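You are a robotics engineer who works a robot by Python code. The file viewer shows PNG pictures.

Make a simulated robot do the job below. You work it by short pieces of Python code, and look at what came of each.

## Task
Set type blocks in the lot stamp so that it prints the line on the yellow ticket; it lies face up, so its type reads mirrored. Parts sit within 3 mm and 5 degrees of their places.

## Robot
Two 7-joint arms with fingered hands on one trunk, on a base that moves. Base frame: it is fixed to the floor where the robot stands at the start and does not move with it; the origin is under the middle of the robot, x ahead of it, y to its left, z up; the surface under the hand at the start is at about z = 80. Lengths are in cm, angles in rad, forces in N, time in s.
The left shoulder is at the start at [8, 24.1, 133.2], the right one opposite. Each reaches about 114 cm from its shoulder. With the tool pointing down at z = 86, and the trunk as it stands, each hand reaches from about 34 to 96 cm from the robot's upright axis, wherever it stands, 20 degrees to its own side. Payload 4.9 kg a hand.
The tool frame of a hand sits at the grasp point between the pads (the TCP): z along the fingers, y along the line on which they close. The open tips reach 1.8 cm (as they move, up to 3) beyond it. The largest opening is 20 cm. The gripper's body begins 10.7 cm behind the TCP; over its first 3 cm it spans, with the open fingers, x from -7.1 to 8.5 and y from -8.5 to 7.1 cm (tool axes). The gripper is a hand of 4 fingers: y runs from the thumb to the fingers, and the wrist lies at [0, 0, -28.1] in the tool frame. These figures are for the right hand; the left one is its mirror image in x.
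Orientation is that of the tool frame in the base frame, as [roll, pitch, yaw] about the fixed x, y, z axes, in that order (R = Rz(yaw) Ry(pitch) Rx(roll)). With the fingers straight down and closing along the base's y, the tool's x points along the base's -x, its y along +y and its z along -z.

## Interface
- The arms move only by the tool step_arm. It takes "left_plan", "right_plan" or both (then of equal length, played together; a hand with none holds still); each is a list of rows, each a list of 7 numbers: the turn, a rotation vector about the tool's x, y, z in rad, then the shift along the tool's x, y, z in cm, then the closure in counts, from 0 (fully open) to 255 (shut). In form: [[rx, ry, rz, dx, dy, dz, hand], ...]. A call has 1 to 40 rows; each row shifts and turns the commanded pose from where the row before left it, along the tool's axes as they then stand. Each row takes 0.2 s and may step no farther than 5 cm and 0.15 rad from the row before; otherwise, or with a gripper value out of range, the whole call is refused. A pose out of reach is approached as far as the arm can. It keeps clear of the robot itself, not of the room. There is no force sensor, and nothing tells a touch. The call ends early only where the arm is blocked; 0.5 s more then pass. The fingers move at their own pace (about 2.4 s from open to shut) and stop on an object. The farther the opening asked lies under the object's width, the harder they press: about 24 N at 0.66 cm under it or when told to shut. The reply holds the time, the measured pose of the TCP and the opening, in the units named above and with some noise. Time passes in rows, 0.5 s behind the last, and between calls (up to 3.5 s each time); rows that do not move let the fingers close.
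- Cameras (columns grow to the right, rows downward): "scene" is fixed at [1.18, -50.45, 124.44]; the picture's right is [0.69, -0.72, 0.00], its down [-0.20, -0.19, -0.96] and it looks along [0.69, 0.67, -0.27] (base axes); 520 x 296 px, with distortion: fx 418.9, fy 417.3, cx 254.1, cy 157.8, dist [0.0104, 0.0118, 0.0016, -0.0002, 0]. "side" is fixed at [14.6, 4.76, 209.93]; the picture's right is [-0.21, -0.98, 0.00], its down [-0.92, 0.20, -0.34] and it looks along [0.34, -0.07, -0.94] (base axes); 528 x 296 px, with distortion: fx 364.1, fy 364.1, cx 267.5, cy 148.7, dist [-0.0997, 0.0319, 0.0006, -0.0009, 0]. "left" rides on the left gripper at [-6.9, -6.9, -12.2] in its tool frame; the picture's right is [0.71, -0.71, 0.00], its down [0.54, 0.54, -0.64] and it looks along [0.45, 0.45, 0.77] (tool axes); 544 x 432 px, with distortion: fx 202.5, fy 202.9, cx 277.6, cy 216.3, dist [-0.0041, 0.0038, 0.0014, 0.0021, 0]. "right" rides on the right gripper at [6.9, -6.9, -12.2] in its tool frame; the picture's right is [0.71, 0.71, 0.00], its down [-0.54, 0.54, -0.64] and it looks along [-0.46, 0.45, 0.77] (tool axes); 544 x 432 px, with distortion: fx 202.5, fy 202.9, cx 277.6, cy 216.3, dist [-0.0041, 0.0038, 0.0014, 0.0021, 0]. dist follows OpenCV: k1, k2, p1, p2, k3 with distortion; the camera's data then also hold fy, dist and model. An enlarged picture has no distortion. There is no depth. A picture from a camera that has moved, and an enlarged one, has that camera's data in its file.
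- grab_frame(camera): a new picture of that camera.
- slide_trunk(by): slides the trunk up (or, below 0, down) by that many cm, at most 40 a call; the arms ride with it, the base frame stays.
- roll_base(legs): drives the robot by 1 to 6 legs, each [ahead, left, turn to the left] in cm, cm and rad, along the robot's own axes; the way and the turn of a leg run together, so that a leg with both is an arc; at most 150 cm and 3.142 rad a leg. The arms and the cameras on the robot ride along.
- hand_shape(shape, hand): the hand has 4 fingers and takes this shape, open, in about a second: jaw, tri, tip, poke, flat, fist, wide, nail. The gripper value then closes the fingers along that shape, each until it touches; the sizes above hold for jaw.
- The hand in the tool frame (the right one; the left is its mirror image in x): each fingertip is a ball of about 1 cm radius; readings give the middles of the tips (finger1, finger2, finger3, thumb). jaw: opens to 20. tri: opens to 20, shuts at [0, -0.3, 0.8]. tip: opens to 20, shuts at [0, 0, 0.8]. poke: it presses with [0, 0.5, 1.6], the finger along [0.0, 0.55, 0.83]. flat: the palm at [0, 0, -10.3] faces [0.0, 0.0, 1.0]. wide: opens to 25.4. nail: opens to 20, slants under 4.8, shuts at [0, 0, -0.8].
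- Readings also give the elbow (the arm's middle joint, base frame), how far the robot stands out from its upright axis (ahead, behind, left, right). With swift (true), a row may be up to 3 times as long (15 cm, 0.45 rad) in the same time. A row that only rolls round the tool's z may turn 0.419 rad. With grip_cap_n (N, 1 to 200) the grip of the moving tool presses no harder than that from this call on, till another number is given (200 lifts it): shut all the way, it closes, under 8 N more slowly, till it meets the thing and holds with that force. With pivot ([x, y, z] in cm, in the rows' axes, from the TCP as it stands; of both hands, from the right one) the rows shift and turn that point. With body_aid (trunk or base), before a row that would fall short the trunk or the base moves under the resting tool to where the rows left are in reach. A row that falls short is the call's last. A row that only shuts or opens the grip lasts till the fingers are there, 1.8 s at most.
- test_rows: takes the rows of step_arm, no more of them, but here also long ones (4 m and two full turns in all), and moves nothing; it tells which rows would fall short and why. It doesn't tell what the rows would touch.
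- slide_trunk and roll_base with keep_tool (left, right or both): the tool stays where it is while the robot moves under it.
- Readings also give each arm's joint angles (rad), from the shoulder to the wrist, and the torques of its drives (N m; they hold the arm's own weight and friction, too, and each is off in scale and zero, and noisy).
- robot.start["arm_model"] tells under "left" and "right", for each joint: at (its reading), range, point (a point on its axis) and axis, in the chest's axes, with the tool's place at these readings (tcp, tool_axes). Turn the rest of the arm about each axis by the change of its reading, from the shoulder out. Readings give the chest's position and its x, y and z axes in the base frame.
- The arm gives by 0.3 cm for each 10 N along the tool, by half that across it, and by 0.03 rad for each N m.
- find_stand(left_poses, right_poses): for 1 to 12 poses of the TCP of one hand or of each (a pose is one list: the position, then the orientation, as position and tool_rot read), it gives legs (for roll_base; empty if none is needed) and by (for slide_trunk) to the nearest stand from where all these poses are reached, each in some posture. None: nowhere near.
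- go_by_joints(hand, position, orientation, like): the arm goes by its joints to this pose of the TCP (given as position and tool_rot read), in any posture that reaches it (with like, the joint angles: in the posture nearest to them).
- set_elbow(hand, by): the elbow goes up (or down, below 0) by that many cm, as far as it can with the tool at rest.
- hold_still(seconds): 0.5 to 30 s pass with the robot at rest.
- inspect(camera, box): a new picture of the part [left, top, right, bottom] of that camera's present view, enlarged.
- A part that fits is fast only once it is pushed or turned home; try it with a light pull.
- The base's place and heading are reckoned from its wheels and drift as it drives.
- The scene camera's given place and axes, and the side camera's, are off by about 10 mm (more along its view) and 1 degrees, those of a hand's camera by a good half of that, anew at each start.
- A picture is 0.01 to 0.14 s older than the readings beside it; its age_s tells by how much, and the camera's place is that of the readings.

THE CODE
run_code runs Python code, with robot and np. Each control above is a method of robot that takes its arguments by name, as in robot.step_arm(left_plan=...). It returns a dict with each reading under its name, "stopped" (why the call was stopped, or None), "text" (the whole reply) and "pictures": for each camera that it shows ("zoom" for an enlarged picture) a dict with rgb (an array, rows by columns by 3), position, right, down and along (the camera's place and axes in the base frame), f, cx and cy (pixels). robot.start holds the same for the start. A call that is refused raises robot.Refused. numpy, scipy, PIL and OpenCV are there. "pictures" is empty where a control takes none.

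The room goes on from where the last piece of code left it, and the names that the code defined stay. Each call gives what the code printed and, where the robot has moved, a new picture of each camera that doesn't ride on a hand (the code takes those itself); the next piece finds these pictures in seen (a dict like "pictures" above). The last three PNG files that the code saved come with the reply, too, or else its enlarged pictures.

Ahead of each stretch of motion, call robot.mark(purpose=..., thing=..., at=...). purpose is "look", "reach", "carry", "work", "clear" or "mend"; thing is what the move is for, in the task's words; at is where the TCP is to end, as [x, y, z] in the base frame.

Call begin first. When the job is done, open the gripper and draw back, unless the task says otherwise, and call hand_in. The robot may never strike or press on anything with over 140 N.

Request:
begin()

```text
The code runs in /workdir/runs/start0.
t: 0.0
left_position: [63.31, 26.72, 119.2]
left_tool_rot: [3.141, -0.001, 3.141]
left_width: 20.0
left_shape: jaw
left_fingertips: [[-11.0, -0.04, 0.84], [-0.03, 11.0, 0.8], [10.99, 0.01, 0.77], [-0.03, -10.93, 0.76]]
left_joint angles: [0.878, 1.454, -1.141, 1.909, 1.597, -2.012, 2.58]
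left_joint torques: [-0.58, 40.96, 8.85, -0.83, 0.1, 0.14, 0.03]
left_elbow: [39.4, 55.89, 129.68]
right_position: [67.24, -23.46, 119.52]
right_tool_rot: [-3.141, -0.002, -3.141]
right_width: 19.98
right_shape: jaw
right_fingertips: [[10.85, -0.05, 0.83], [-0.02, 10.92, 0.86], [-10.91, 0.05, 0.82], [0.03, -11.02, 0.86]]
right_joint angles: [0.768, 1.464, -1.138, 1.787, 1.552, -2.012, -0.581]
right_joint torques: [-1.19, 31.96, 14.26, 2.18, -0.12, 0.02, -0.09]
right_elbow: [42.64, -52.77, 130.35]
trunk travel left (down, up): [-35.0, 49.0]
robot x, y, heading: [0.34, 0.06, -0.002]
stands out: [79.3, 30.0, 65.1, 61.5]
chest position: [0.67, 0.1, 133.17]
chest axes: [[1.0, 0.0, -0.005], [0.0, 1.0, -0.0002], [0.005, 0.0002, 1.0]]
at 0 s; pictures: scene, side
```

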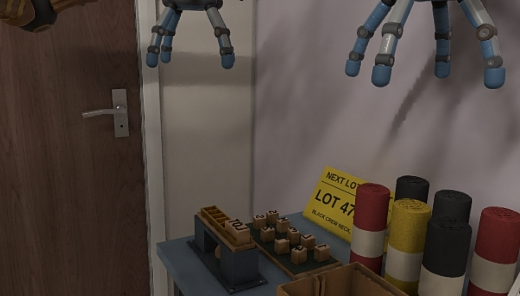

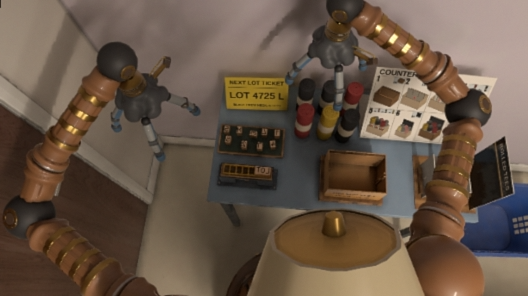

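```python
from PIL import Image
import cv2
print(robot.start.keys())
print(robot.start['arm_model'])
def save(p,name,scale=1):
    im=Image.fromarray(np.asarray(p['rgb']).astype(np.uint8))
    if scale!=1: im=im.resize((int(im.width*scale),int(im.height*scale)),Image.LANCZOS)
    im.save(name)
r=robot.inspect(camera='side',box=[205,115,305,195]); zs=r['pictures']['zoom']; save(zs,'zs.png'); print({k:v for k,v in zs.items() if k!='rgb'}, zs['rgb'].shape)
r=robot.inspect(camera='scene',box=[185,190,345,296]); zc=r['pictures']['zoom']; save(zc,'zc.png'); print({k:v for k,v in zc.items() if k!='rgb'}, zc['rgb'].shape)
r=robot.inspect(camera='side',box=[215,68,300,118]); zt=r['pictures']['zoom']; save(zt,'zt.png')
```

```text
dict_keys(['stopped', 'text', 't', 'left_position', 'left_tool_rot', 'left_width', 'left_shape', 'left_fingertips', 'left_joint angles', 'left_joint torques', 'left_elbow', 'right_position', 'right_tool_rot', 'right_width', 'right_shape', 'right_fingertips', 'right_joint angles', 'right_joint torques', 'right_elbow', 'trunk travel left (down, up)', 'robot x, y, heading', 'stands out', 'chest position', 'chest axes', 'pictures', 'arm_model'])
{'left': {'at': [0.87877, 1.45438, -1.14092, 1.90852, 1.5975, -2.01236, 2.58047], 'range': [[-1.8675, 1.8675], [-1.15192, 2.16421], [-2.56563, 2.56563], [0.03491, 2.56563], [-2.86234, 2.86234], [-2.00713, 2.00713], [-3.00197, 3.00197]], 'point': [[7.28, 24.07, 11.09], [7.34, 24.07, 0.06], [15.85, 34.33, -1.46], [38.72, 56.03, -3.26], [48.51, 48.15, 2.57], [61.9, 26.66, 14.68], [61.97, 26.67, 7.68]], 'axis': [[-0.005, -0.0002, 1.0], [0.7699, -0.6381, 0.0037], [-0.6344, -0.7648, 0.1128], [0.2581, -0.3471, -0.9016], [-0.4773, 0.7656, -0.4313], [-0.8466, -0.5322, -0.0078], [-0.009, -0.0004, 1.0]], 'slides': [False, False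, False, False, False, False, False], 'tcp': [62.15, 26.68, -13.39], 'tool_axes': [[-1.0, 0.0, -0.009], [0.0, 1.0, 0.0004], [0.009, 0.0004, -1.0]]}, 'right': {'at': [0.76882, 1.4652, -1.1383, 1.78634, 1.5516, -2.01306, -0.58154], 'range': [[-1.8675, 1.8675], [-1.15192, 2.16421], [-2.56563, 2.56563], [0.03491, 2.56563], [-2.86234, 2.86234], [-2.00713, 2.00713], [-3.00197, 3.00197]], 'point': [[7.28, -24.12, 11.08], [7.34, -24.11, 0.05], [16.93, -33.39, -1.32], [42.06, -52.46, -2.78], [52.05, -44.72, 2.89], [65.87, -23.52, 15.03], [65.94, -23.52, 8.03]], 'axis': [[0.005, 0.0002, -1.0], [-0.6952, -0.7188, -0.0036], [0.7153, -0.6913, -0.102], [-0.227, -0.368, 0.9017], [0.4926, 0.7553, 0.4322], [0.8356, -0.5492, 0.0075], [0.0089, -0.0001, -1.0]], 'slides': [False, False, False, False, False, False, False], 'tcp': [66.12, -23.53, -13.04], 'tool_axes': [[-1.0, -0.0001, -0.0089], [-0.0001, 1.0, -0.0001], [0.0089, -0.0001, -1.0]]}}
{'position': array([ 14.6 ,   4.76, 209.93]), 'right': array([-0.2133, -0.977 ,  0.    ]), 'down': array([-0.9172,  0.2002, -0.3446]), 'along': array([ 0.3367, -0.0735, -0.9388]), 'f': 1343.2, 'cx': 310.3, 'cy': 124.6, 'age_s': 0.115} (296, 528, 3)
{'position': array([  1.18, -50.45, 124.44]), 'right': array([ 0.6926, -0.7213,  0.    ]), 'down': array([-0.1973, -0.1895, -0.9618]), 'along': array([ 0.6938,  0.6662, -0.2736]), 'f': 1166.1, 'cx': 229.6, 'cy': -89.8, 'age_s': 0.114} (295, 520, 3)
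at 0 s; pictures: zs.png, zc.png, zt.png
```

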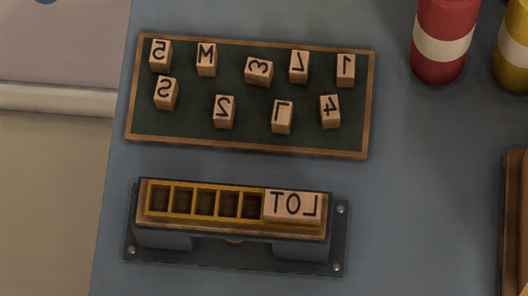

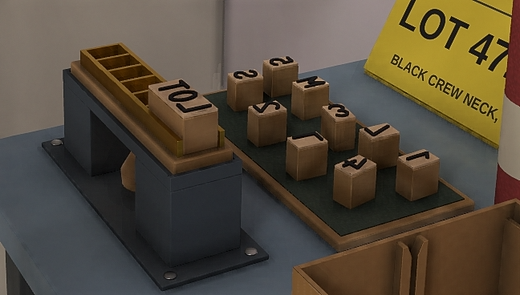

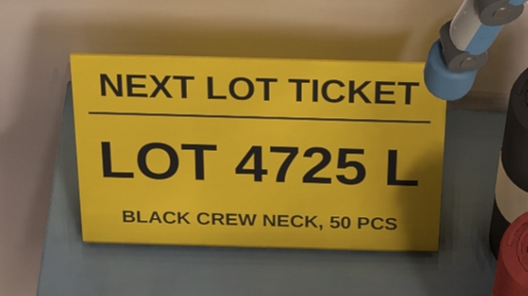

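```python
def zoom(cam,box,name,scale=2):
    r=robot.inspect(camera=cam,box=box); z=r['pictures']['zoom']; save(z,name,scale)
    print(name,{k:(np.round(v,4).tolist() if k!='rgb' else v.shape) for k,v in z.items()})
    return z
z1=zoom('side',[213,120,289,162],'z1.png',2.5)
z2=zoom('side',[211,153,287,195],'z2.png',2.5)
z3=zoom('scene',[190,200,276,250],'z3.png',2.5)
```

```text
z1.png {'position': [14.6, 4.76, 209.93], 'right': [-0.2133, -0.977, 0.0], 'down': [-0.9172, 0.2002, -0.3446], 'along': [0.3367, -0.0735, -0.9388], 'f': 2524.8, 'cx': 378.7, 'cy': 201.6, 'age_s': 0.115, 'rgb': (296, 528, 3)}
z2.png {'position': [14.6, 4.76, 209.93], 'right': [-0.2133, -0.977, 0.0], 'down': [-0.9172, 0.2002, -0.3446], 'along': [0.3367, -0.0735, -0.9388], 'f': 2521.9, 'cx': 392.6, 'cy': -28.0, 'age_s': 0.115, 'rgb': (296, 528, 3)}
z3.png {'position': [1.18, -50.45, 124.44], 'right': [0.6926, -0.7213, 0.0], 'down': [-0.1973, -0.1895, -0.9618], 'along': [0.6938, 0.6662, -0.2736], 'f': 2470.7, 'cx': 384.2, 'cy': -249.7, 'age_s': 0.114, 'rgb': (295, 520, 3)}
at 0 s; pictures: z1.png, z2.png, z3.png
```

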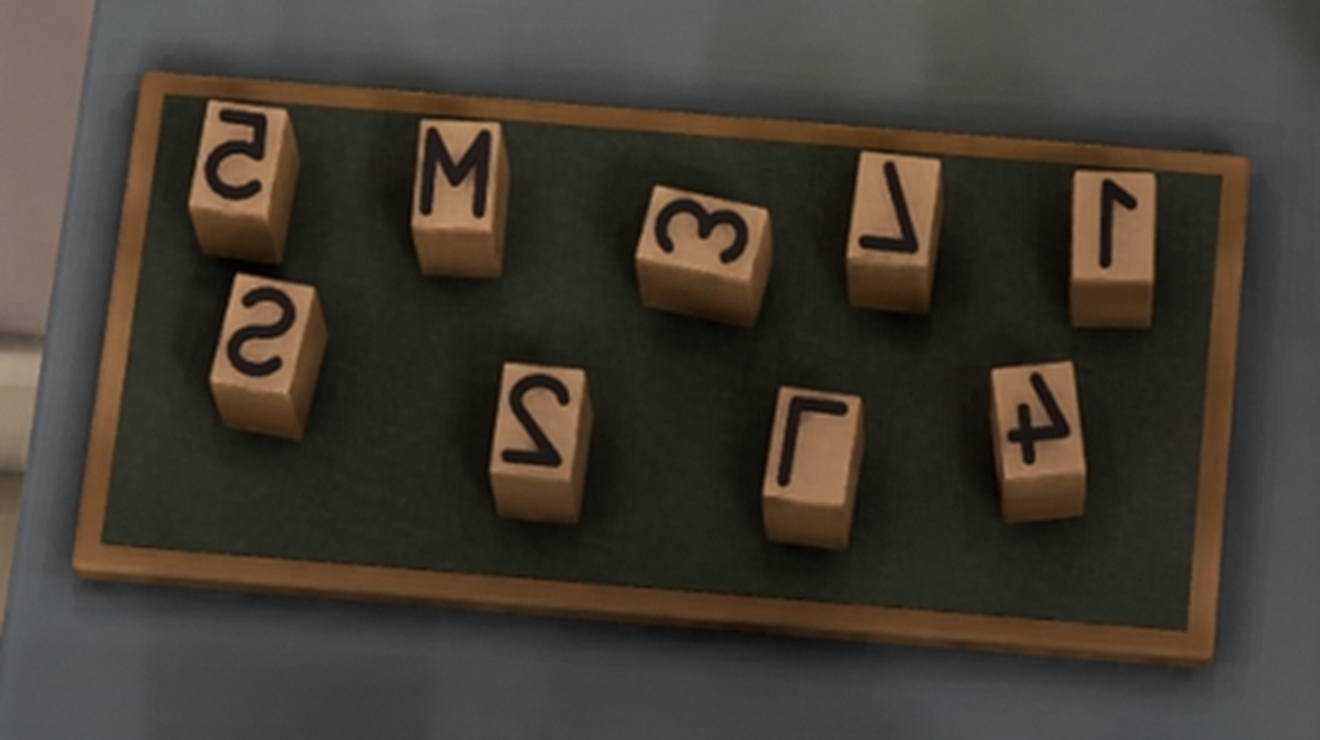

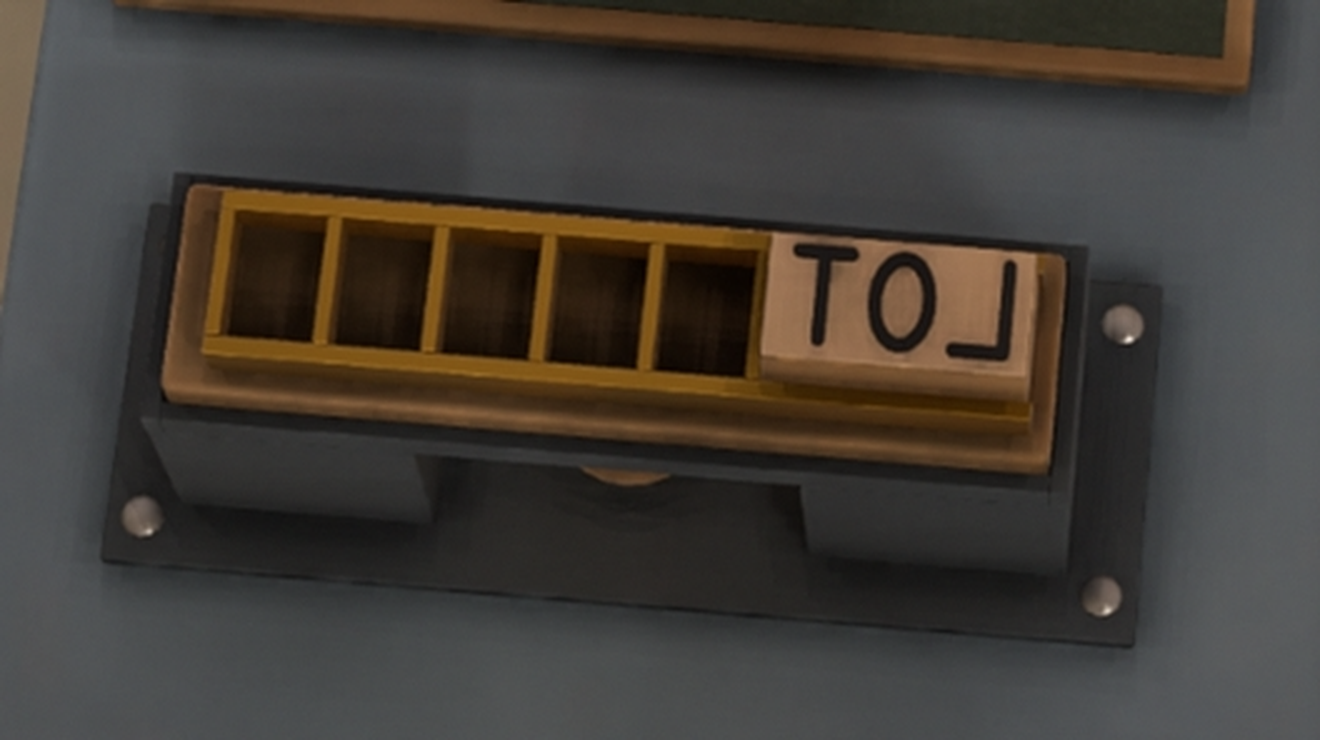

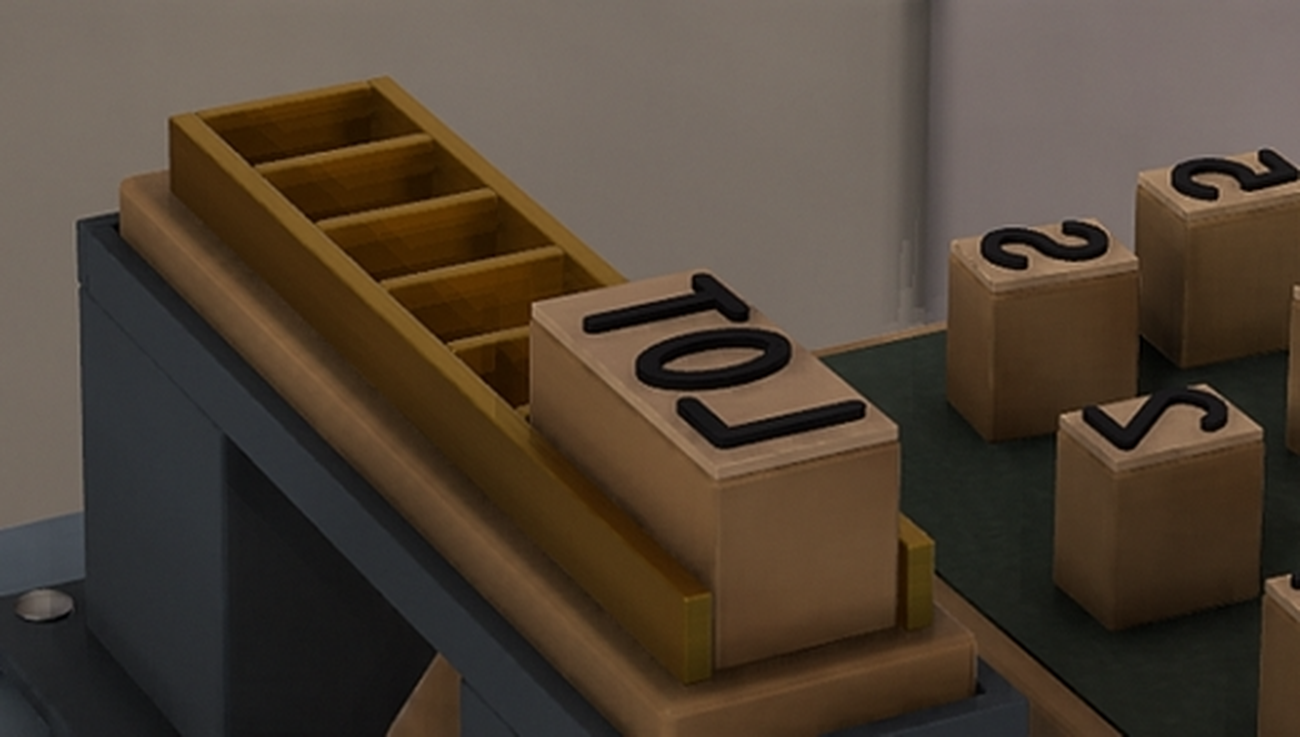

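```python
def ray(p,u,v,s=1):
    u=(u+0.5)/s-0.5; v=(v+0.5)/s-0.5
    d=np.array(p['along'])+np.array(p['right'])*(u-p['cx'])/p['f']+np.array(p['down'])*(v-p['cy'])/p['f']
    return np.array(p['position'],float),d/np.linalg.norm(d)
def tri(rs):
    A=np.zeros((3,3));b=np.zeros(3)
    for o,d in rs:
        M=np.eye(3)-np.outer(d,d);A+=M;b+=M@o
    x=np.linalg.solve(A,b)
    return x,[round(float(np.linalg.norm(np.cross(x-o,d))),2) for o,d in rs]
def onz(r,z):
    o,d=r; return o+d*(z-o[2])/d[2]
for a,b in [((1030,378),(718,476)),((1036,253),(899,432)),((771,234),(710,267)),((761,355),(531,302)),((203,352),(169,117)),((222,192),(386,76))]:
    print(tri([ray(z2,*a,2.5),ray(z3,*b,2.5)]))
for a,b in [((572,472),(1117,467)),((586,369),(1264,432)),((504,362),(1203,383)),((489,462),(1059,413))]:
    print(tri([ray(z1,*a,2.5),ray(z3,*b,2.5)]))
for c in ['left','right']:
    r=robot.grab_frame(camera=c); p=r['pictures'][c]; save(p,c+'.png',2); print({k:v for k,v in p.items() if k!='rgb'})
print(r.keys()); print(r['text'])
```

```text
(array([47.09686518, -3.07901539, 92.49383382]), [0.5, 0.5])
(array([49.52721235, -3.70863839, 92.43978476]), [0.54, 0.54])
(array([51.0397931 ,  1.20220803, 92.52971046]), [0.46, 0.46])
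(array([48.63949442,  1.8855098 , 92.6243542 ]), [0.47, 0.47])
(array([51.45596937, 12.48379707, 91.15978701]), [0.46, 0.46])
(array([54.64279736, 11.56866688, 91.09121599]), [0.46, 0.46])
(array([60.95143727,  2.99507203, 85.78078452]), [0.67, 0.67])
(array([63.20318842,  2.24437656, 85.78190898]), [0.63, 0.63])
(array([63.71696783,  3.89278154, 85.8341794 ]), [0.62, 0.62])
(array([61.50773453,  4.64642961, 85.88078889]), [0.67, 0.67])
{'position': array([ 70.18,  19.8 , 131.38]), 'right': array([-0.7072, -0.707 ,  0.0014]), 'down': array([-0.5406,  0.542 ,  0.6434]), 'along': array([-0.4557,  0.4543, -0.7655]), 'f': 202.5, 'cx': 277.6, 'cy': 216.3, 'fy': 202.9, 'dist': array([-0.0041,  0.0038,  0.0014,  0.0021,  0.    ]), 'model': 'radial', 'age_s': 0.123}
{'position': array([ 60.45, -30.42, 131.87]), 'right': array([-7.069e-01,  7.073e-01,  5.000e-04]), 'down': array([0.5418, 0.541 , 0.6432]), 'along': array([ 0.4547,  0.4549, -0.7657]), 'f': 202.5, 'cx': 277.6, 'cy': 216.3, 'fy': 202.9, 'dist': array([-0.0041,  0.0038,  0.0014,  0.0021,  0.    ]), 'model': 'radial', 'age_s': 0.105}
dict_keys(['stopped', 'text', 'taken', 'pictures'])
taken
at 0 s; pictures: left.png, right.png
```

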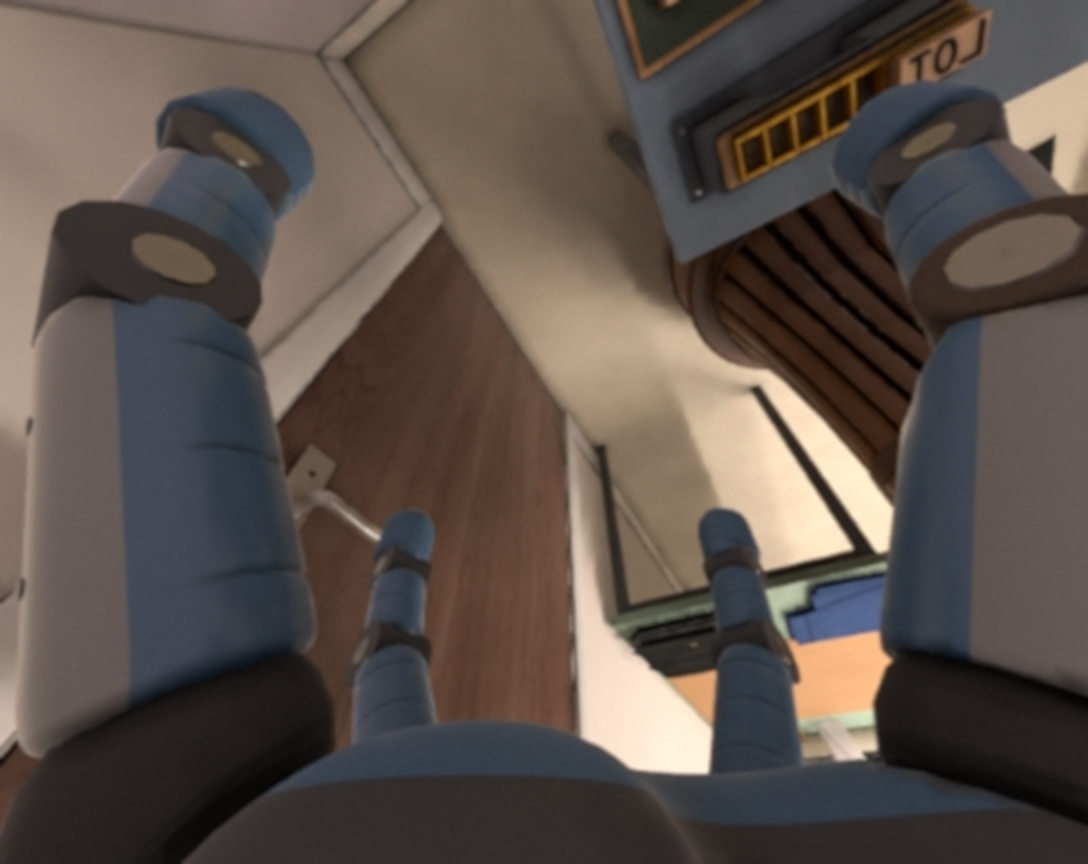

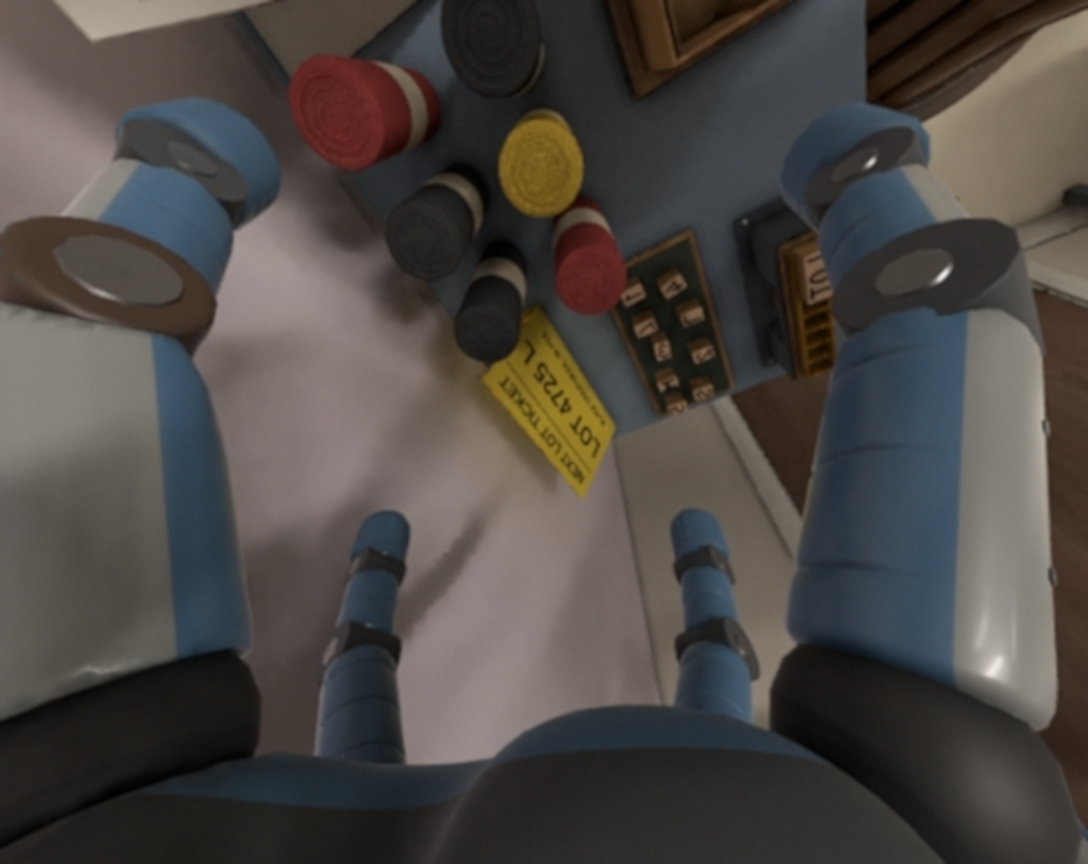

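```python
zl=zoom('left',[320,0,500,110],'zl.png',2)
zr=zoom('right',[295,100,425,215],'zr.png',2)
z4=zoom('scene',[236,200,346,285],'z4.png',2.5)
```

```text
zl.png {'position': [70.18, 19.8, 131.38], 'right': [-0.7072, -0.707, 0.0014], 'down': [-0.5406, 0.542, 0.6434], 'along': [-0.4557, 0.4543, -0.7655], 'f': 616.4, 'cx': -127.8, 'cy': 683.3, 'age_s': 0.123, 'rgb': (435, 544, 3)}
zr.png {'position': [60.45, -30.42, 131.87], 'right': [-0.7069, 0.7073, 0.0005], 'down': [0.5418, 0.541, 0.6432], 'along': [0.4547, 0.4549, -0.7657], 'f': 765.9, 'cx': -38.6, 'cy': 440.1, 'age_s': 0.105, 'rgb': (435, 544, 3)}
z4.png {'position': [1.18, -50.45, 124.44], 'right': [0.6926, -0.7213, 0.0], 'down': [-0.1973, -0.1895, -0.9618], 'along': [0.6938, 0.6662, -0.2736], 'f': 1454.4, 'cx': 131.8, 'cy': -147.0, 'age_s': 0.114, 'rgb': (295, 520, 3)}
at 0 s; pictures: zl.png, zr.png, z4.png
```

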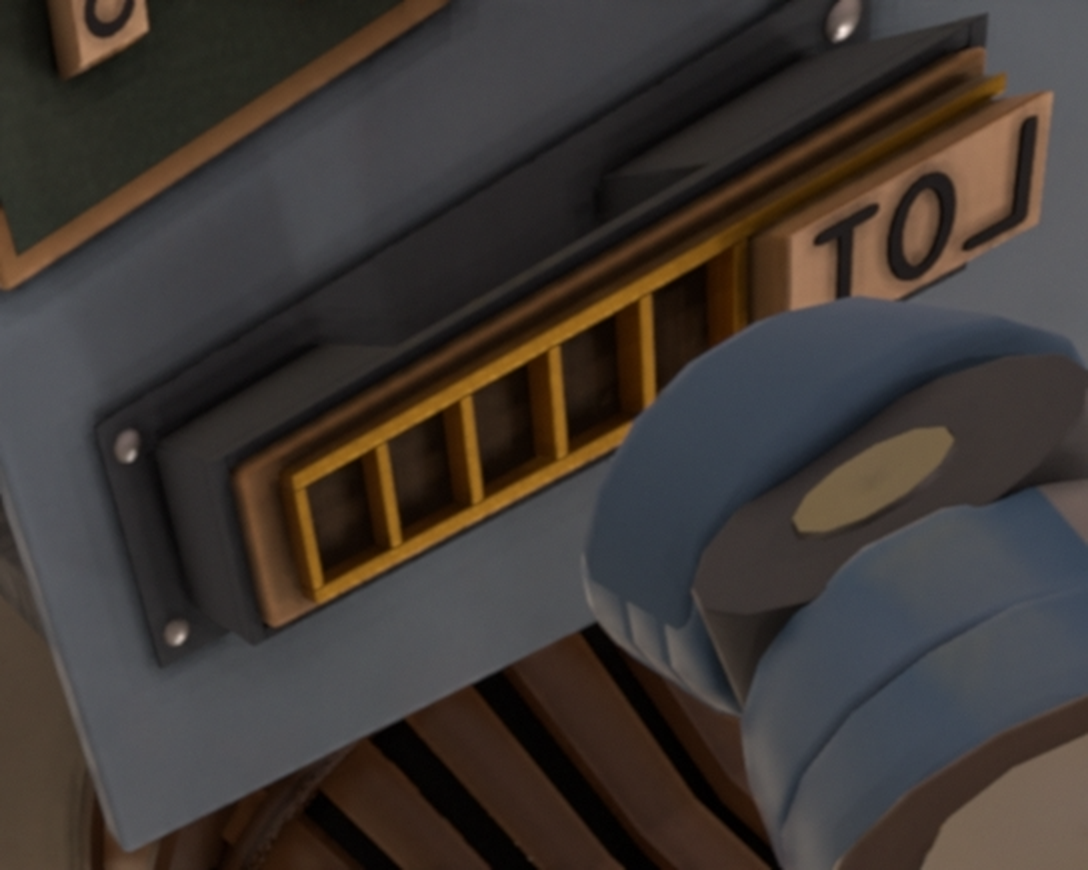

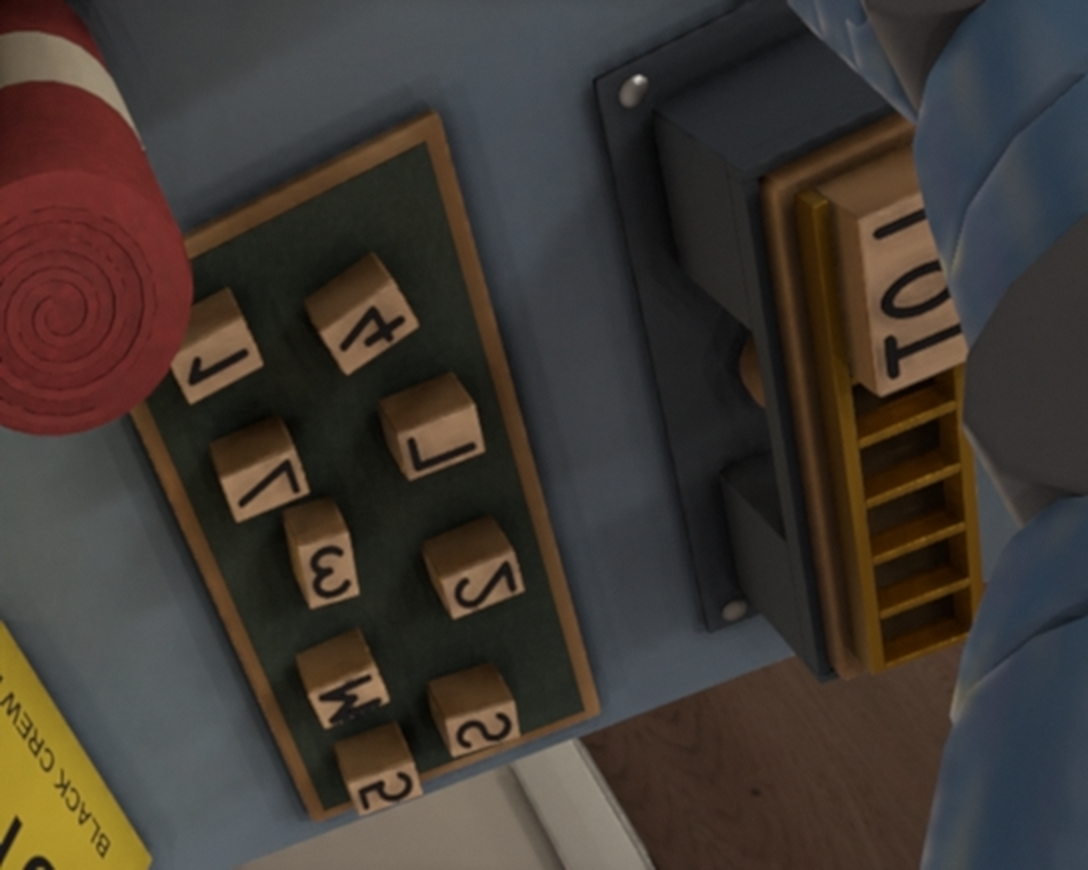

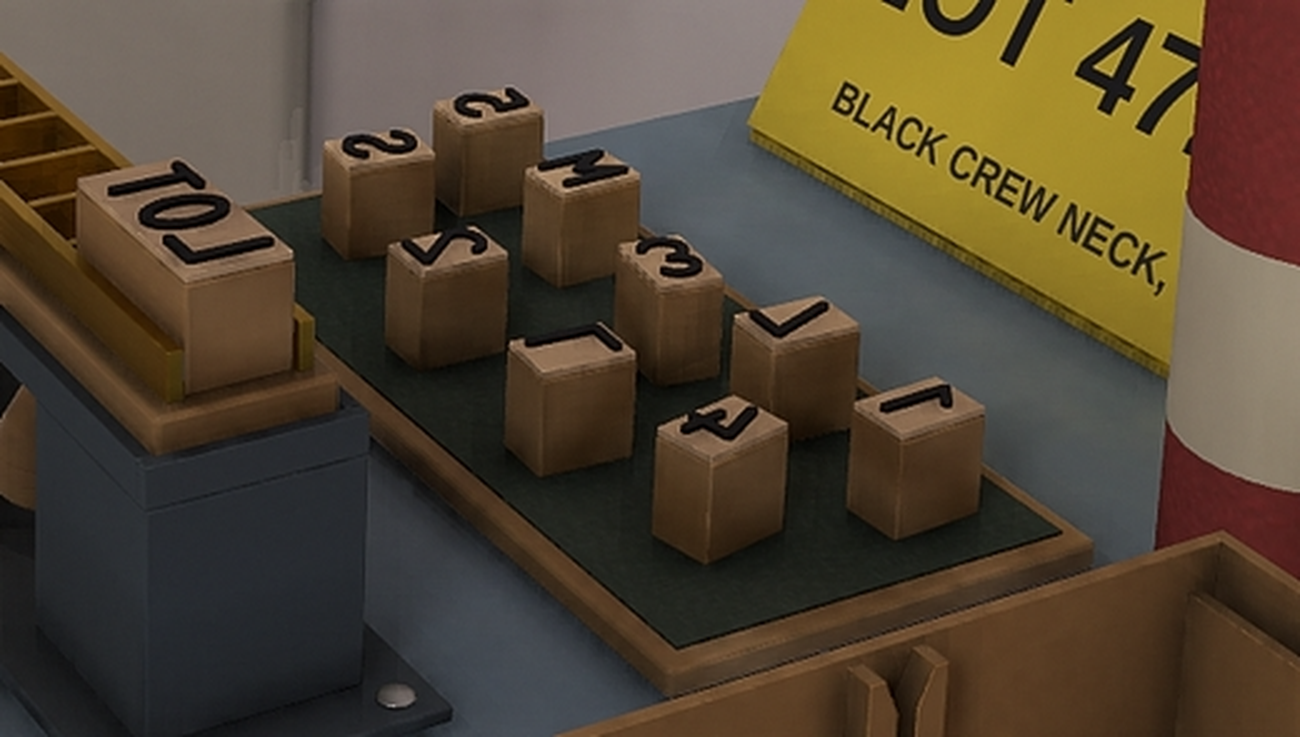

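```python
from scipy.optimize import least_squares
from scipy.spatial.transform import Rotation as Rot
V={'z1':(z1,2.5,'side'),'z2':(z2,2.5,'side'),'z3':(z3,2.5,'scene'),'z4':(z4,2.5,'scene'),'zl':(zl,2,'left'),'zr':(zr,2,'right')}
OB={
'rNL':{'z2':(142,517),'zl':(177,633),'z3':(45,605)},
'rFL':{'zl':(127,446),'zr':(734,610)},
'rFR':{'z2':(1123,325),'zl':(843,20),'zr':(633,91),'z4':(396,697)},
'lotNR':{'z2':(1030,378),'z3':(718,476),'zl':(1040,225)},
'lotFR':{'z2':(1036,253),'z3':(899,432),'zl':(1053,92),'zr':(858,218)},
'lotFL':{'z2':(771,234),'z3':(710,267),'zl':(788,237),'zr':(882,396)},
'lotNL':{'z2':(761,355),'z3':(531,302)},
'frNL':{'z2':(204,336),'z3':(169,117),'zl':(316,601)},
'frFL':{'z2':(222,192),'z3':(386,76),'zl':(290,477),'zr':(872,672)},
'trNL':{'z1':(75,567),'zr':(598,712)},
'trNR':{'z1':(1214,650),'zr':(438,113),'z4':(668,676)},
'trFR':{'z1':(1249,157),'z4':(1093,541)},
'trFL':{'z1':(143,72),'zr':(312,820)},
}
B={'4':[[(990,368),(1072,361),(1084,464),(1001,472)],[(346,374),(327,333),(400,285),(419,324)],[(735,396),(789,426),(712,458),(657,428)]],
'L':[[(779,387),(862,396),(848,504),(763,495)],[(409,480),(397,439),(475,408),(485,450)],[(601,321),(636,349),(542,376),(508,342)]],
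'2':[[(504,362),(586,369),(572,472),(489,462)],[(452,619),(441,581),(514,553),(524,590)],[(472,224),(508,253),(423,275),(387,245)]],
'7':[[(860,151),(941,158),(929,265),(847,257)],[(237,522),(223,483),(298,453),(310,492)],[(818,297),(860,326),(773,347),(733,316)]],
'5':[[(208,100),(288,107),(269,214),(189,204)],[(361,815),(350,782),(416,757),(424,790)],[(517,86),(544,110),(459,124),(433,99)]]}
for b,(a,c,d) in B.items():
    for i,n in enumerate(['FL','FR','NR','NL']):
        OB[b+n]={'z1':a[i],'zr':c[i],'z4':d[i]}
cams=['side','scene','left','right']
def camR(p): 
    M=np.array([p['right'],p['down'],p['along']],float).T
    U,_,Vt=np.linalg.svd(M); return U@Vt
def proj(p,X,s=1,e=np.zeros(6)):
    R=camR(p); Rc=R@Rot.from_rotvec(e[3:]).as_matrix(); o=np.array(p['position'])+R@e[:3]
    q=(np.atleast_2d(X)-o)@Rc
    uv=np.stack([p['cx']+p['f']*q[:,0]/q[:,2],p['cy']+p['f']*q[:,1]/q[:,2]],1)
    return (uv+0.5)*s-0.5
def raye(p,u,v,s=1,e=np.zeros(6)):
    R=camR(p); Rc=R@Rot.from_rotvec(e[3:]).as_matrix(); o=np.array(p['position'])+R@e[:3]
    u=(u+0.5)/s-0.5; v=(v+0.5)/s-0.5
    d=Rc@np.array([(u-p['cx'])/p['f'],(v-p['cy'])/p['f'],1]); return o,d/np.linalg.norm(d)
names=list(OB)
X0=np.array([tri([ray(V[v][0],*uv,V[v][1]) for v,uv in OB[n].items()])[0] for n in names])
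sig={'side':[.6,.6,1.2,.01,.01,.01],'scene':[.6,.6,1.2,.01,.01,.01],'left':[.3,.3,.5,.006,.006,.006],'right':[.3,.3,.5,.006,.006,.006]}
def res(x):
    E=x[:24].reshape(4,6);X=x[24:].reshape(-1,3);r=[]
    for i,n in enumerate(names):
        for v,uv in OB[n].items():
            p,s,c=V[v]; r+=list((proj(p,X[i],s,E[cams.index(c)])[0]-uv)/2.5)
    for j,c in enumerate(cams): r+=list(E[j]/sig[c])
    zz=[X[names.index(b+n)][2] for b in B for n in ['FL','FR','NR','NL']]
    r+=list((np.array(zz)-np.mean(zz))/0.03)
    zz=[X[names.index(n)][2] for n in ['rNL','rFL','rFR']]; r+=list((np.array(zz)-np.mean(zz))/0.03)
    return np.array(r)
sol=least_squares(res,np.r_[np.zeros(24),X0.ravel()],loss='soft_l1')
E0=dict(zip(cams,sol.x[:24].reshape(4,6))); P0=dict(zip(names,sol.x[24:].reshape(-1,3)))
np.set_printoptions(precision=3,suppress=True,linewidth=160)
print(np.sqrt(np.mean(sol.fun**2)),np.abs(sol.fun).max()); print(E0)
for n in names[:13]: print(n,P0[n])
for b in B:
    c=np.array([P0[b+n] for n in ['FL','FR','NR','NL']]); up=(c[0]+c[1]-c[2]-c[3])/2; lf=(c[0]+c[3]-c[1]-c[2])/2
    print(b,c.mean(0),'len',np.linalg.norm(up).round(2),'w',np.linalg.norm(lf).round(2),'yaw',np.degrees(np.arctan2(up[1],up[0])).round(1),np.degrees(np.arctan2(-lf[0],lf[1])).round(1))
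d=P0['frFL']-P0['lotFR'];print(d)
# obstacles
S0=robot.start['pictures']
for c in ['scene','side']: save(S0[c],c+'0.png',3)
```

```text
0.742013131016361 5.5908491336030695
{'side': array([ 0.077, -0.103,  0.003,  0.008, -0.004,  0.004]), 'scene': array([ 0.899,  0.049, -0.584, -0.008,  0.013, -0.022]), 'left': array([ 0.011,  0.034,  0.338, -0.002, -0.003,  0.003]), 'right': array([ 0.066,  0.074, -0.014, -0.002,  0.012,  0.003])}
rNL [53.214 14.984 80.696]
rFL [58.961 13.226 80.701]
rFR [52.829 -6.235 80.707]
lotNR [49.179 -3.332 90.784]
lotFR [51.63  -4.033 90.793]
lotFL [53.234  1.012 90.813]
lotNL [50.775  1.719 90.864]
frNL [53.802 12.546 89.156]
frFL [57.021 11.58  89.144]
trNL [64.97  13.66  80.794]
trNR [ 57.453 -10.056  80.971]
trFR [ 68.738 -13.546  81.102]
trFL [76.398 10.179 80.609]
4 [62.607 -7.297 83.936] len 2.46 w 1.74 yaw -7.3 -7.5
L [63.046 -2.448 83.94 ] len 2.54 w 1.75 yaw -19.4 -20.1
2 [64.934  3.178 83.936] len 2.46 w 1.77 yaw -18.3 -17.9
7 [68.069 -5.334 83.937] len 2.54 w 1.74 yaw -18.7 -19.0
5 [72.358  8.343 83.939] len 2.57 w 1.76 yaw -19.7 -20.9
[ 5.391 15.613 -1.649]
at 0 s; pictures: scene0.png, side0.png
```

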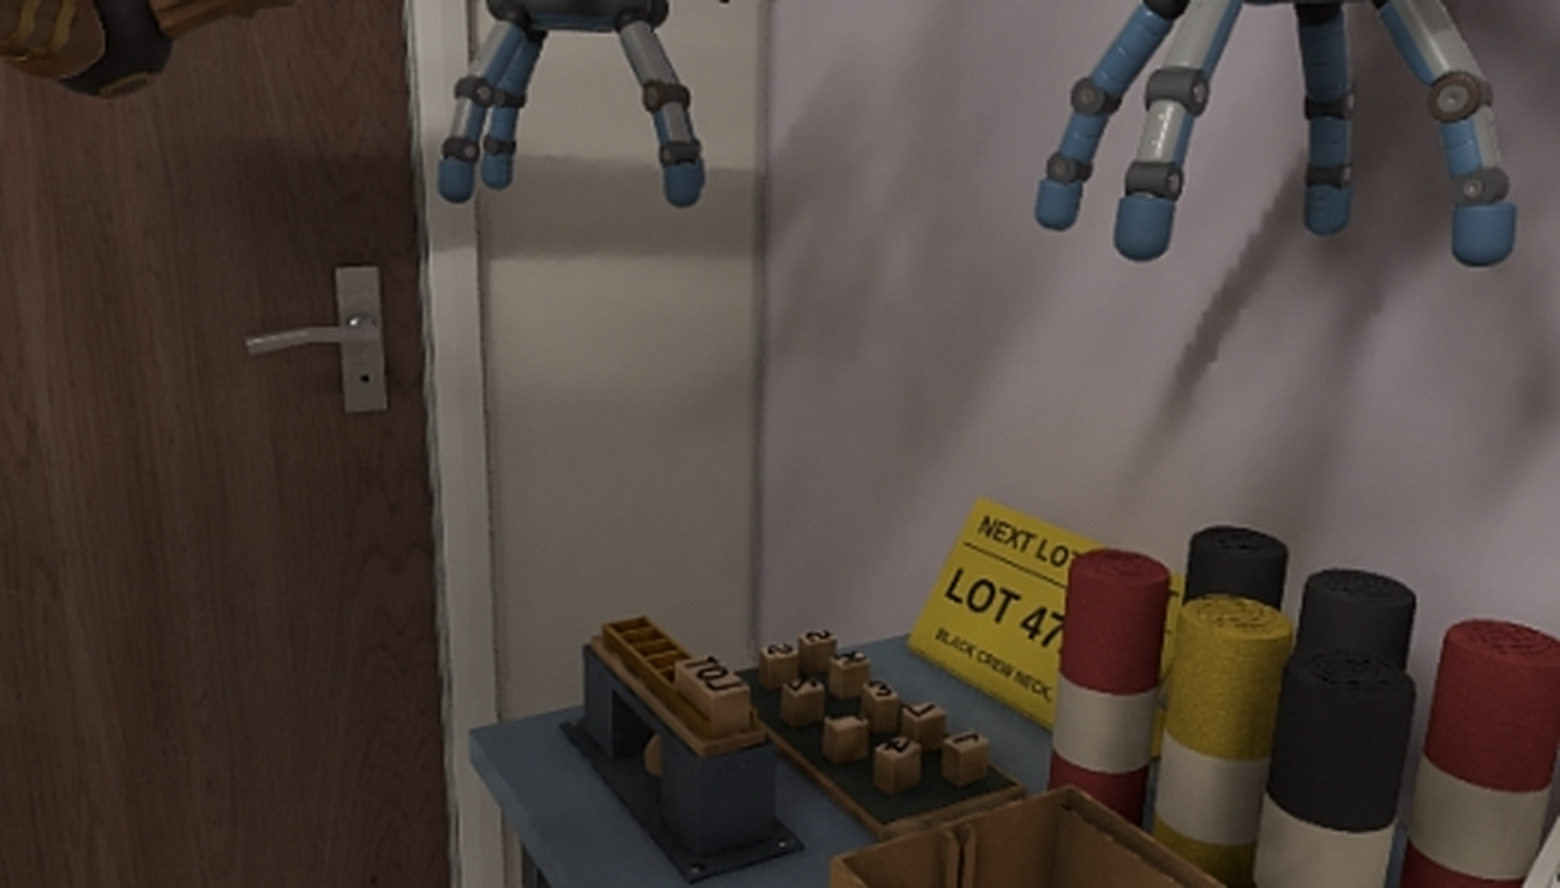

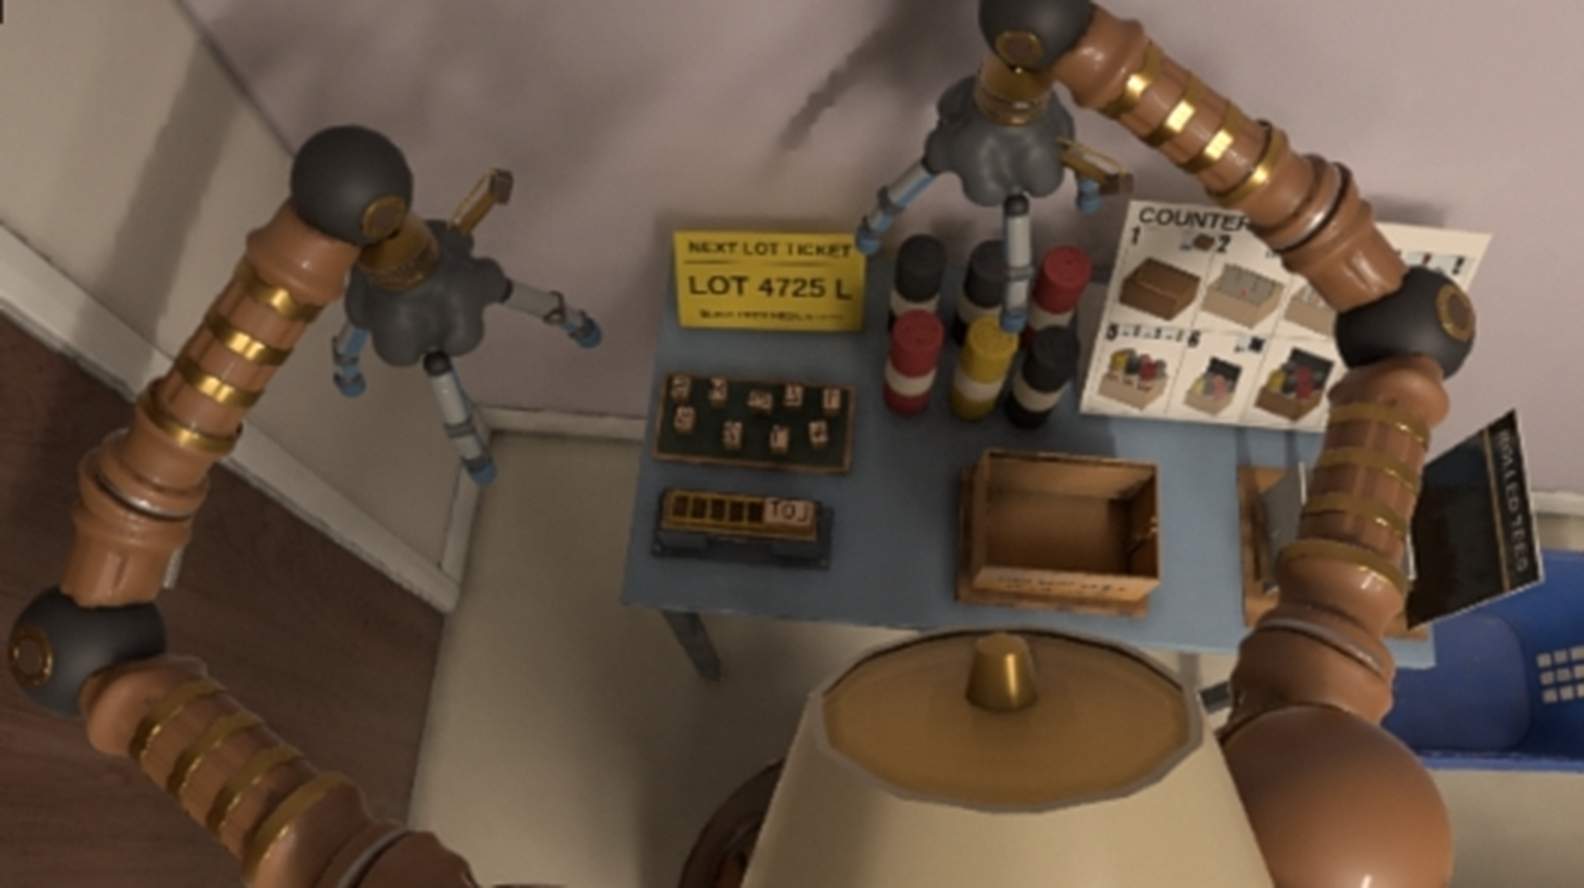

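```python
def undist(p,u,v,s):
    u=(u+0.5)/s-0.5; v=(v+0.5)/s-0.5
    if 'dist' in p:
        K=np.array([[p['f'],0,p['cx']],[0,p['fy'],p['cy']],[0,0,1]])
        q=cv2.undistortPoints(np.array([[[u,v]]],float),K,np.array(p['dist']))[0,0]
        return q[0]*p['f']+p['cx'],q[1]*p['f']+p['cy']
    return u,v
def rayd(p,u,v,s,e): 
    return raye(p,*undist(p,u,v,s),1,e)
pr=robot.grab_frame(camera='right')['pictures']['right']
th=np.radians(-17.2); U=np.array([np.cos(th),np.sin(th),0]); W=np.array([-np.sin(th),np.cos(th),0])
def T(X): return np.array([X@U,X@W,X[2]])
for n,a,b,c in [('red',(916,328),(1119,566),(589,281)),('yellow',(992,335),(1238,612),(540,170)),('blackback',(921,254),(1238,541),(487,330)),('blackfront',(1053,345),(1349,668),(490,38)),('tickTL',(673,231),(979,498),(584,495)),('tickBL',(680,326),(909,650),(616,433))]:
    X,e=tri([rayd(S0['side'],*a,3,E0['side']),rayd(S0['scene'],*b,3,E0['scene']),rayd(pr,*c,2,E0['right'])]); print(n,X,T(X),e)
for n,a,b in [('boxFL',(985,450),(1069,787)),('boxNL',(975,569),(832,858))]:
    X,e=tri([rayd(S0['side'],*a,3,E0['side']),rayd(S0['scene'],*b,3,E0['scene'])]); print(n,X,T(X),e)
for n in names[:13]: print(n,T(P0[n]))
for b in B: print(b,T(np.mean([P0[b+n] for n in ['FL','FR','NR','NL']],0)))
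for n,uv in {'S':(265,332),'M':(457,172),'3':(702,231),'1':(1113,223)}.items():
    X=onz(raye(z1,*uv,2.5,E0['side']),83.94); print(n,X,T(X))
print(robot.start['text'])
```

```text
red [ 66.626 -19.538  99.059] [69.424  1.038 99.059] [0.23, 0.16, 0.35]
yellow [ 63.864 -27.715  99.462] [69.203 -7.59  99.462] [0.24, 0.07, 0.27]
blackback [ 75.782 -22.636  99.202] [79.086  0.785 99.202] [0.3, 0.17, 0.42]
blackfront [ 61.274 -34.236  99.332] [ 68.658 -14.586  99.332] [0.29, 0.06, 0.27]
tickTL [89.276  5.232 92.617] [83.737 31.398 92.617] [0.26, 0.17, 0.41]
tickBL [83.054  7.291 80.299] [77.183 31.525 80.299] [0.37, 0.44, 0.75]
boxFL [ 53.104 -24.685  92.225] [58.029 -7.878 92.225] [0.01, 0.01]
boxNL [ 40.036 -20.004  91.875] [44.161 -7.27  91.875] [0.22, 0.22]
rNL [46.403 30.05  80.696]
rFL [52.413 30.07  80.701]
rFR [52.31   9.666 80.707]
lotNR [47.965 11.36  90.784]
lotFR [50.514 11.414 90.793]
lotFL [50.554 16.708 90.813]
lotNL [47.996 16.657 90.864]
frNL [47.686 27.895 89.156]
frFL [51.047 27.924 89.144]
trNL [58.025 32.261 80.794]
trNR [57.857  7.383 80.971]
trFR [69.67   7.387 81.102]
trFL [69.971 32.315 80.609]
4 [61.965 11.543 83.936]
L [60.95  16.305 83.94 ]
2 [61.09  22.237 83.936]
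7 [66.602 15.033 83.937]
5 [66.655 29.367 83.939]
S [68.162  8.525 83.94 ] [62.593 28.3   83.94 ]
M [70.952  3.771 83.94 ] [66.664 24.583 83.94 ]
3 [68.423 -1.153 83.94 ] [65.703 19.132 83.94 ]
1 [66.662 -9.894 83.94 ] [66.606 10.261 83.94 ]
t: 0.0
left_position: [63.31, 26.72, 119.2]
left_tool_rot: [3.141, -0.001, 3.141]
left_width: 20.0
left_shape: jaw
left_fingertips: [[-11.0, -0.04, 0.84], [-0.03, 11.0, 0.8], [10.99, 0.01, 0.77], [-0.03, -10.93, 0.76]]
left_joint angles: [0.878, 1.454, -1.141, 1.909, 1.597, -2.012, 2.58]
left_joint torques: [-0.58, 40.96, 8.85, -0.83, 0.1, 0.14, 0.03]
left_elbow: [39.4, 55.89, 129.68]
right_position: [67.24, -23.46, 119.52]
right_tool_rot: [-3.141, -0.002, -3.141]
right_width: 19.98
right_shape: jaw
right_fingertips: [[10.85, -0.05, 0.83], [-0.02, 10.92, 0.86], [-10.91, 0.05, 0.82], [0.03, -11.02, 0.86]]
right_joint angles: [0.768, 1.464, -1.138, 1.787, 1.552, -2.012, -0.581]
right_joint torques: [-1.19, 31.96, 14.26, 2.18, -0.12, 0.02, -0.09]
right_elbow: [42.64, -52.77, 130.35]
trunk travel left (down, up): [-35.0, 49.0]
robot x, y, heading: [0.34, 0.06, -0.002]
stands out: [79.3, 30.0, 65.1, 61.5]
chest position: [0.67, 0.1, 133.17]
chest axes: [[1.0, 0.0, -0.005], [0.0, 1.0, -0.0002], [0.005, 0.0002, 1.0]]
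at 0 s; pictures: none, as the robot has not moved
```

```python
for uv in [(500,432),(640,440),(1545,512),(1580,515)]:
    X=onz(rayd(S0['side'],*uv,3,E0['side']),0); print('floor/wall',X,T(X))
for uv in [(665,275),(1095,268),(622,603)]:
    X=onz(rayd(S0['side'],*uv,3,E0['side']),80); print('table',X,T(X))
def Rtool(yaw_y):
    y=np.array([np.cos(yaw_y),np.sin(yaw_y),0]); z=np.array([0,0,-1.]); return np.array([np.cross(y,z),y,z]).T
def eul(R): return Rot.from_matrix(R).as_euler('xyz')
def Rof(e): return Rot.from_euler('xyz',e).as_matrix()
def Bf(u,w,z): return U*u+W*w+np.array([0,0,z])
def rows_from(p0,R0,poses,grips):
    rows=[];p=np.array(p0,float);R=R0
    for (q,Q),g in zip(poses,grips):
        rv=Rot.from_matrix(R.T@Q).as_rotvec(); d=R.T@(np.array(q)-p)
        rows.append([*map(float,rv),*map(float,d),float(g)]); p=np.array(q,float);R=Q
    return rows
st=robot.start
p0=np.array(st['right_position']);R0=Rof(st['right_tool_rot'])
D=np.radians
seq=[(Bf(60,13,104),Rtool(D(-7))),(Bf(62,11.5,83.5),Rtool(D(-7))),(Bf(62,11.5,95),Rtool(D(-7))),(Bf(49.3,18,90.5),Rtool(D(-17))),(Bf(66.6,15,95),Rtool(D(-27))),(Bf(66.6,15,83.5),Rtool(D(-27))),(Bf(55,20,97),Rtool(D(60))),(Bf(49.3,20,90.5),Rtool(D(163))),(Bf(66.6,29.4,83.5),Rtool(D(160))),(Bf(49.3,24.5,95),Rtool(D(163))),(Bf(61,16.3,83.5),Rtool(D(160))),(Bf(55,22,97),Rtool(D(60))),(Bf(49.3,26.6,90.5),Rtool(D(-17)))]
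print(robot.test_rows(right_plan=rows_from(p0,R0,seq,[0]*len(seq)))['text'])
```

```text
floor/wall [109.027  49.535   0.   ] [89.503 79.56   0.   ]
floor/wall [100.854  21.196   0.   ] [90.076 50.071  0.   ]
floor/wall [  44.079 -159.711    0.   ] [  89.335 -139.534    0.   ]
floor/wall [  41.714 -167.097    0.   ] [  89.26  -147.289    0.   ]
table [90.997  7.673 80.   ] [84.658 34.239 80.   ]
table [ 79.39  -49.863  80.   ] [ 90.585 -24.157  80.   ]
table [47.603 20.552 80.   ] [39.396 33.709 80.   ]
every row is in reach
right fingertips at the last pose, as now bent (base frame): [[58.2, 21.2, 89.7], [65.4, 7.6, 89.8], [51.8, 0.4, 89.7], [44.4, 14.0, 89.7]]
at 0 s; pictures: scene, side
```

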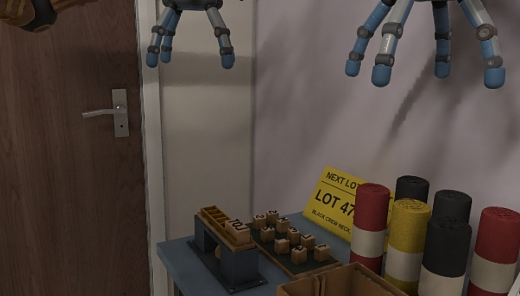

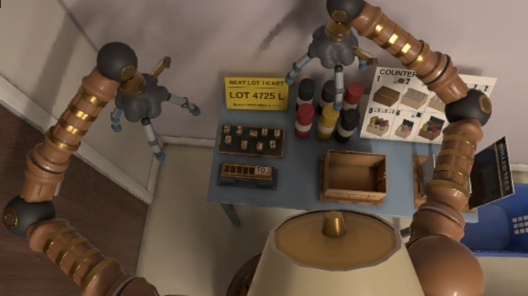

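```python
g4=np.mean([P0['4'+n] for n in ['FL','FR','NR','NL']],0)
robot.mark(purpose='reach',thing='type block 4',at=[float(g4[0]),float(g4[1]),83.7])
r=robot.hand_shape(shape='tip',hand='right'); print(r['text']); last=r
p=robot.grab_frame(camera='right')['pictures']['right']; save(p,'a.png',2)
zoom('scene',[300,0,520,125],'b.png',2)
zoom('side',[260,0,420,140],'c.png',2)
```

```text
t: 0.9
left_position: [63.31, 26.75, 119.21]
left_tool_rot: [3.141, -0.001, 3.141]
left_width: 20.0
left_shape: jaw
left_fingertips: [[-11.0, -0.04, 0.84], [-0.03, 11.0, 0.8], [10.99, 0.01, 0.77], [-0.03, -10.93, 0.76]]
left_joint angles: [0.88, 1.454, -1.141, 1.908, 1.599, -2.012, 2.58]
left_joint torques: [-0.84, 41.29, 8.32, -0.88, 0.09, 0.02, -0.01]
left_elbow: [39.28, 56.18, 129.87]
right_position: [67.23, -23.44, 119.55]
right_tool_rot: [-3.141, -0.002, -3.141]
right_width: 19.98
right_shape: tip
right_fingertips: [[14.42, 0.03, -1.13], [-0.02, 10.92, 0.86], [-14.34, 0.03, -1.01], [0.03, -11.02, 0.86]]
right_joint angles: [0.768, 1.466, -1.138, 1.785, 1.553, -2.014, -0.581]
right_joint torques: [-0.61, 33.34, 14.79, 2.0, -0.06, 0.02, 0.06]
right_elbow: [42.64, -52.77, 130.35]
trunk travel left (down, up): [-35.0, 49.0]
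robot x, y, heading: [0.34, 0.06, -0.002]
stands out: [83.1, 30.0, 65.1, 61.5]
chest position: [0.67, 0.1, 133.17]
chest axes: [[1.0, 0.0, -0.005], [0.0, 1.0, -0.0002], [0.005, 0.0002, 1.0]]
b.png {'position': [1.18, -50.45, 124.44], 'right': [0.6926, -0.7213, 0.0], 'down': [-0.1973, -0.1895, -0.9618], 'along': [0.6938, 0.6662, -0.2736], 'f': 985.9, 'cx': -105.3, 'cy': 372.6, 'age_s': 0.11, 'rgb': (295, 520, 3)}
c.png {'position': [14.6, 4.76, 209.93], 'right': [-0.2133, -0.977, 0.0], 'down': [-0.9172, 0.2002, -0.3446], 'along': [0.3367, -0.0735, -0.9388], 'f': 742.7, 'cx': 110.6, 'cy': 313.9, 'age_s': 0.111, 'rgb': (296, 528, 3)}
at 1 s; pictures: scene, side, a.png, b.png, c.png
```

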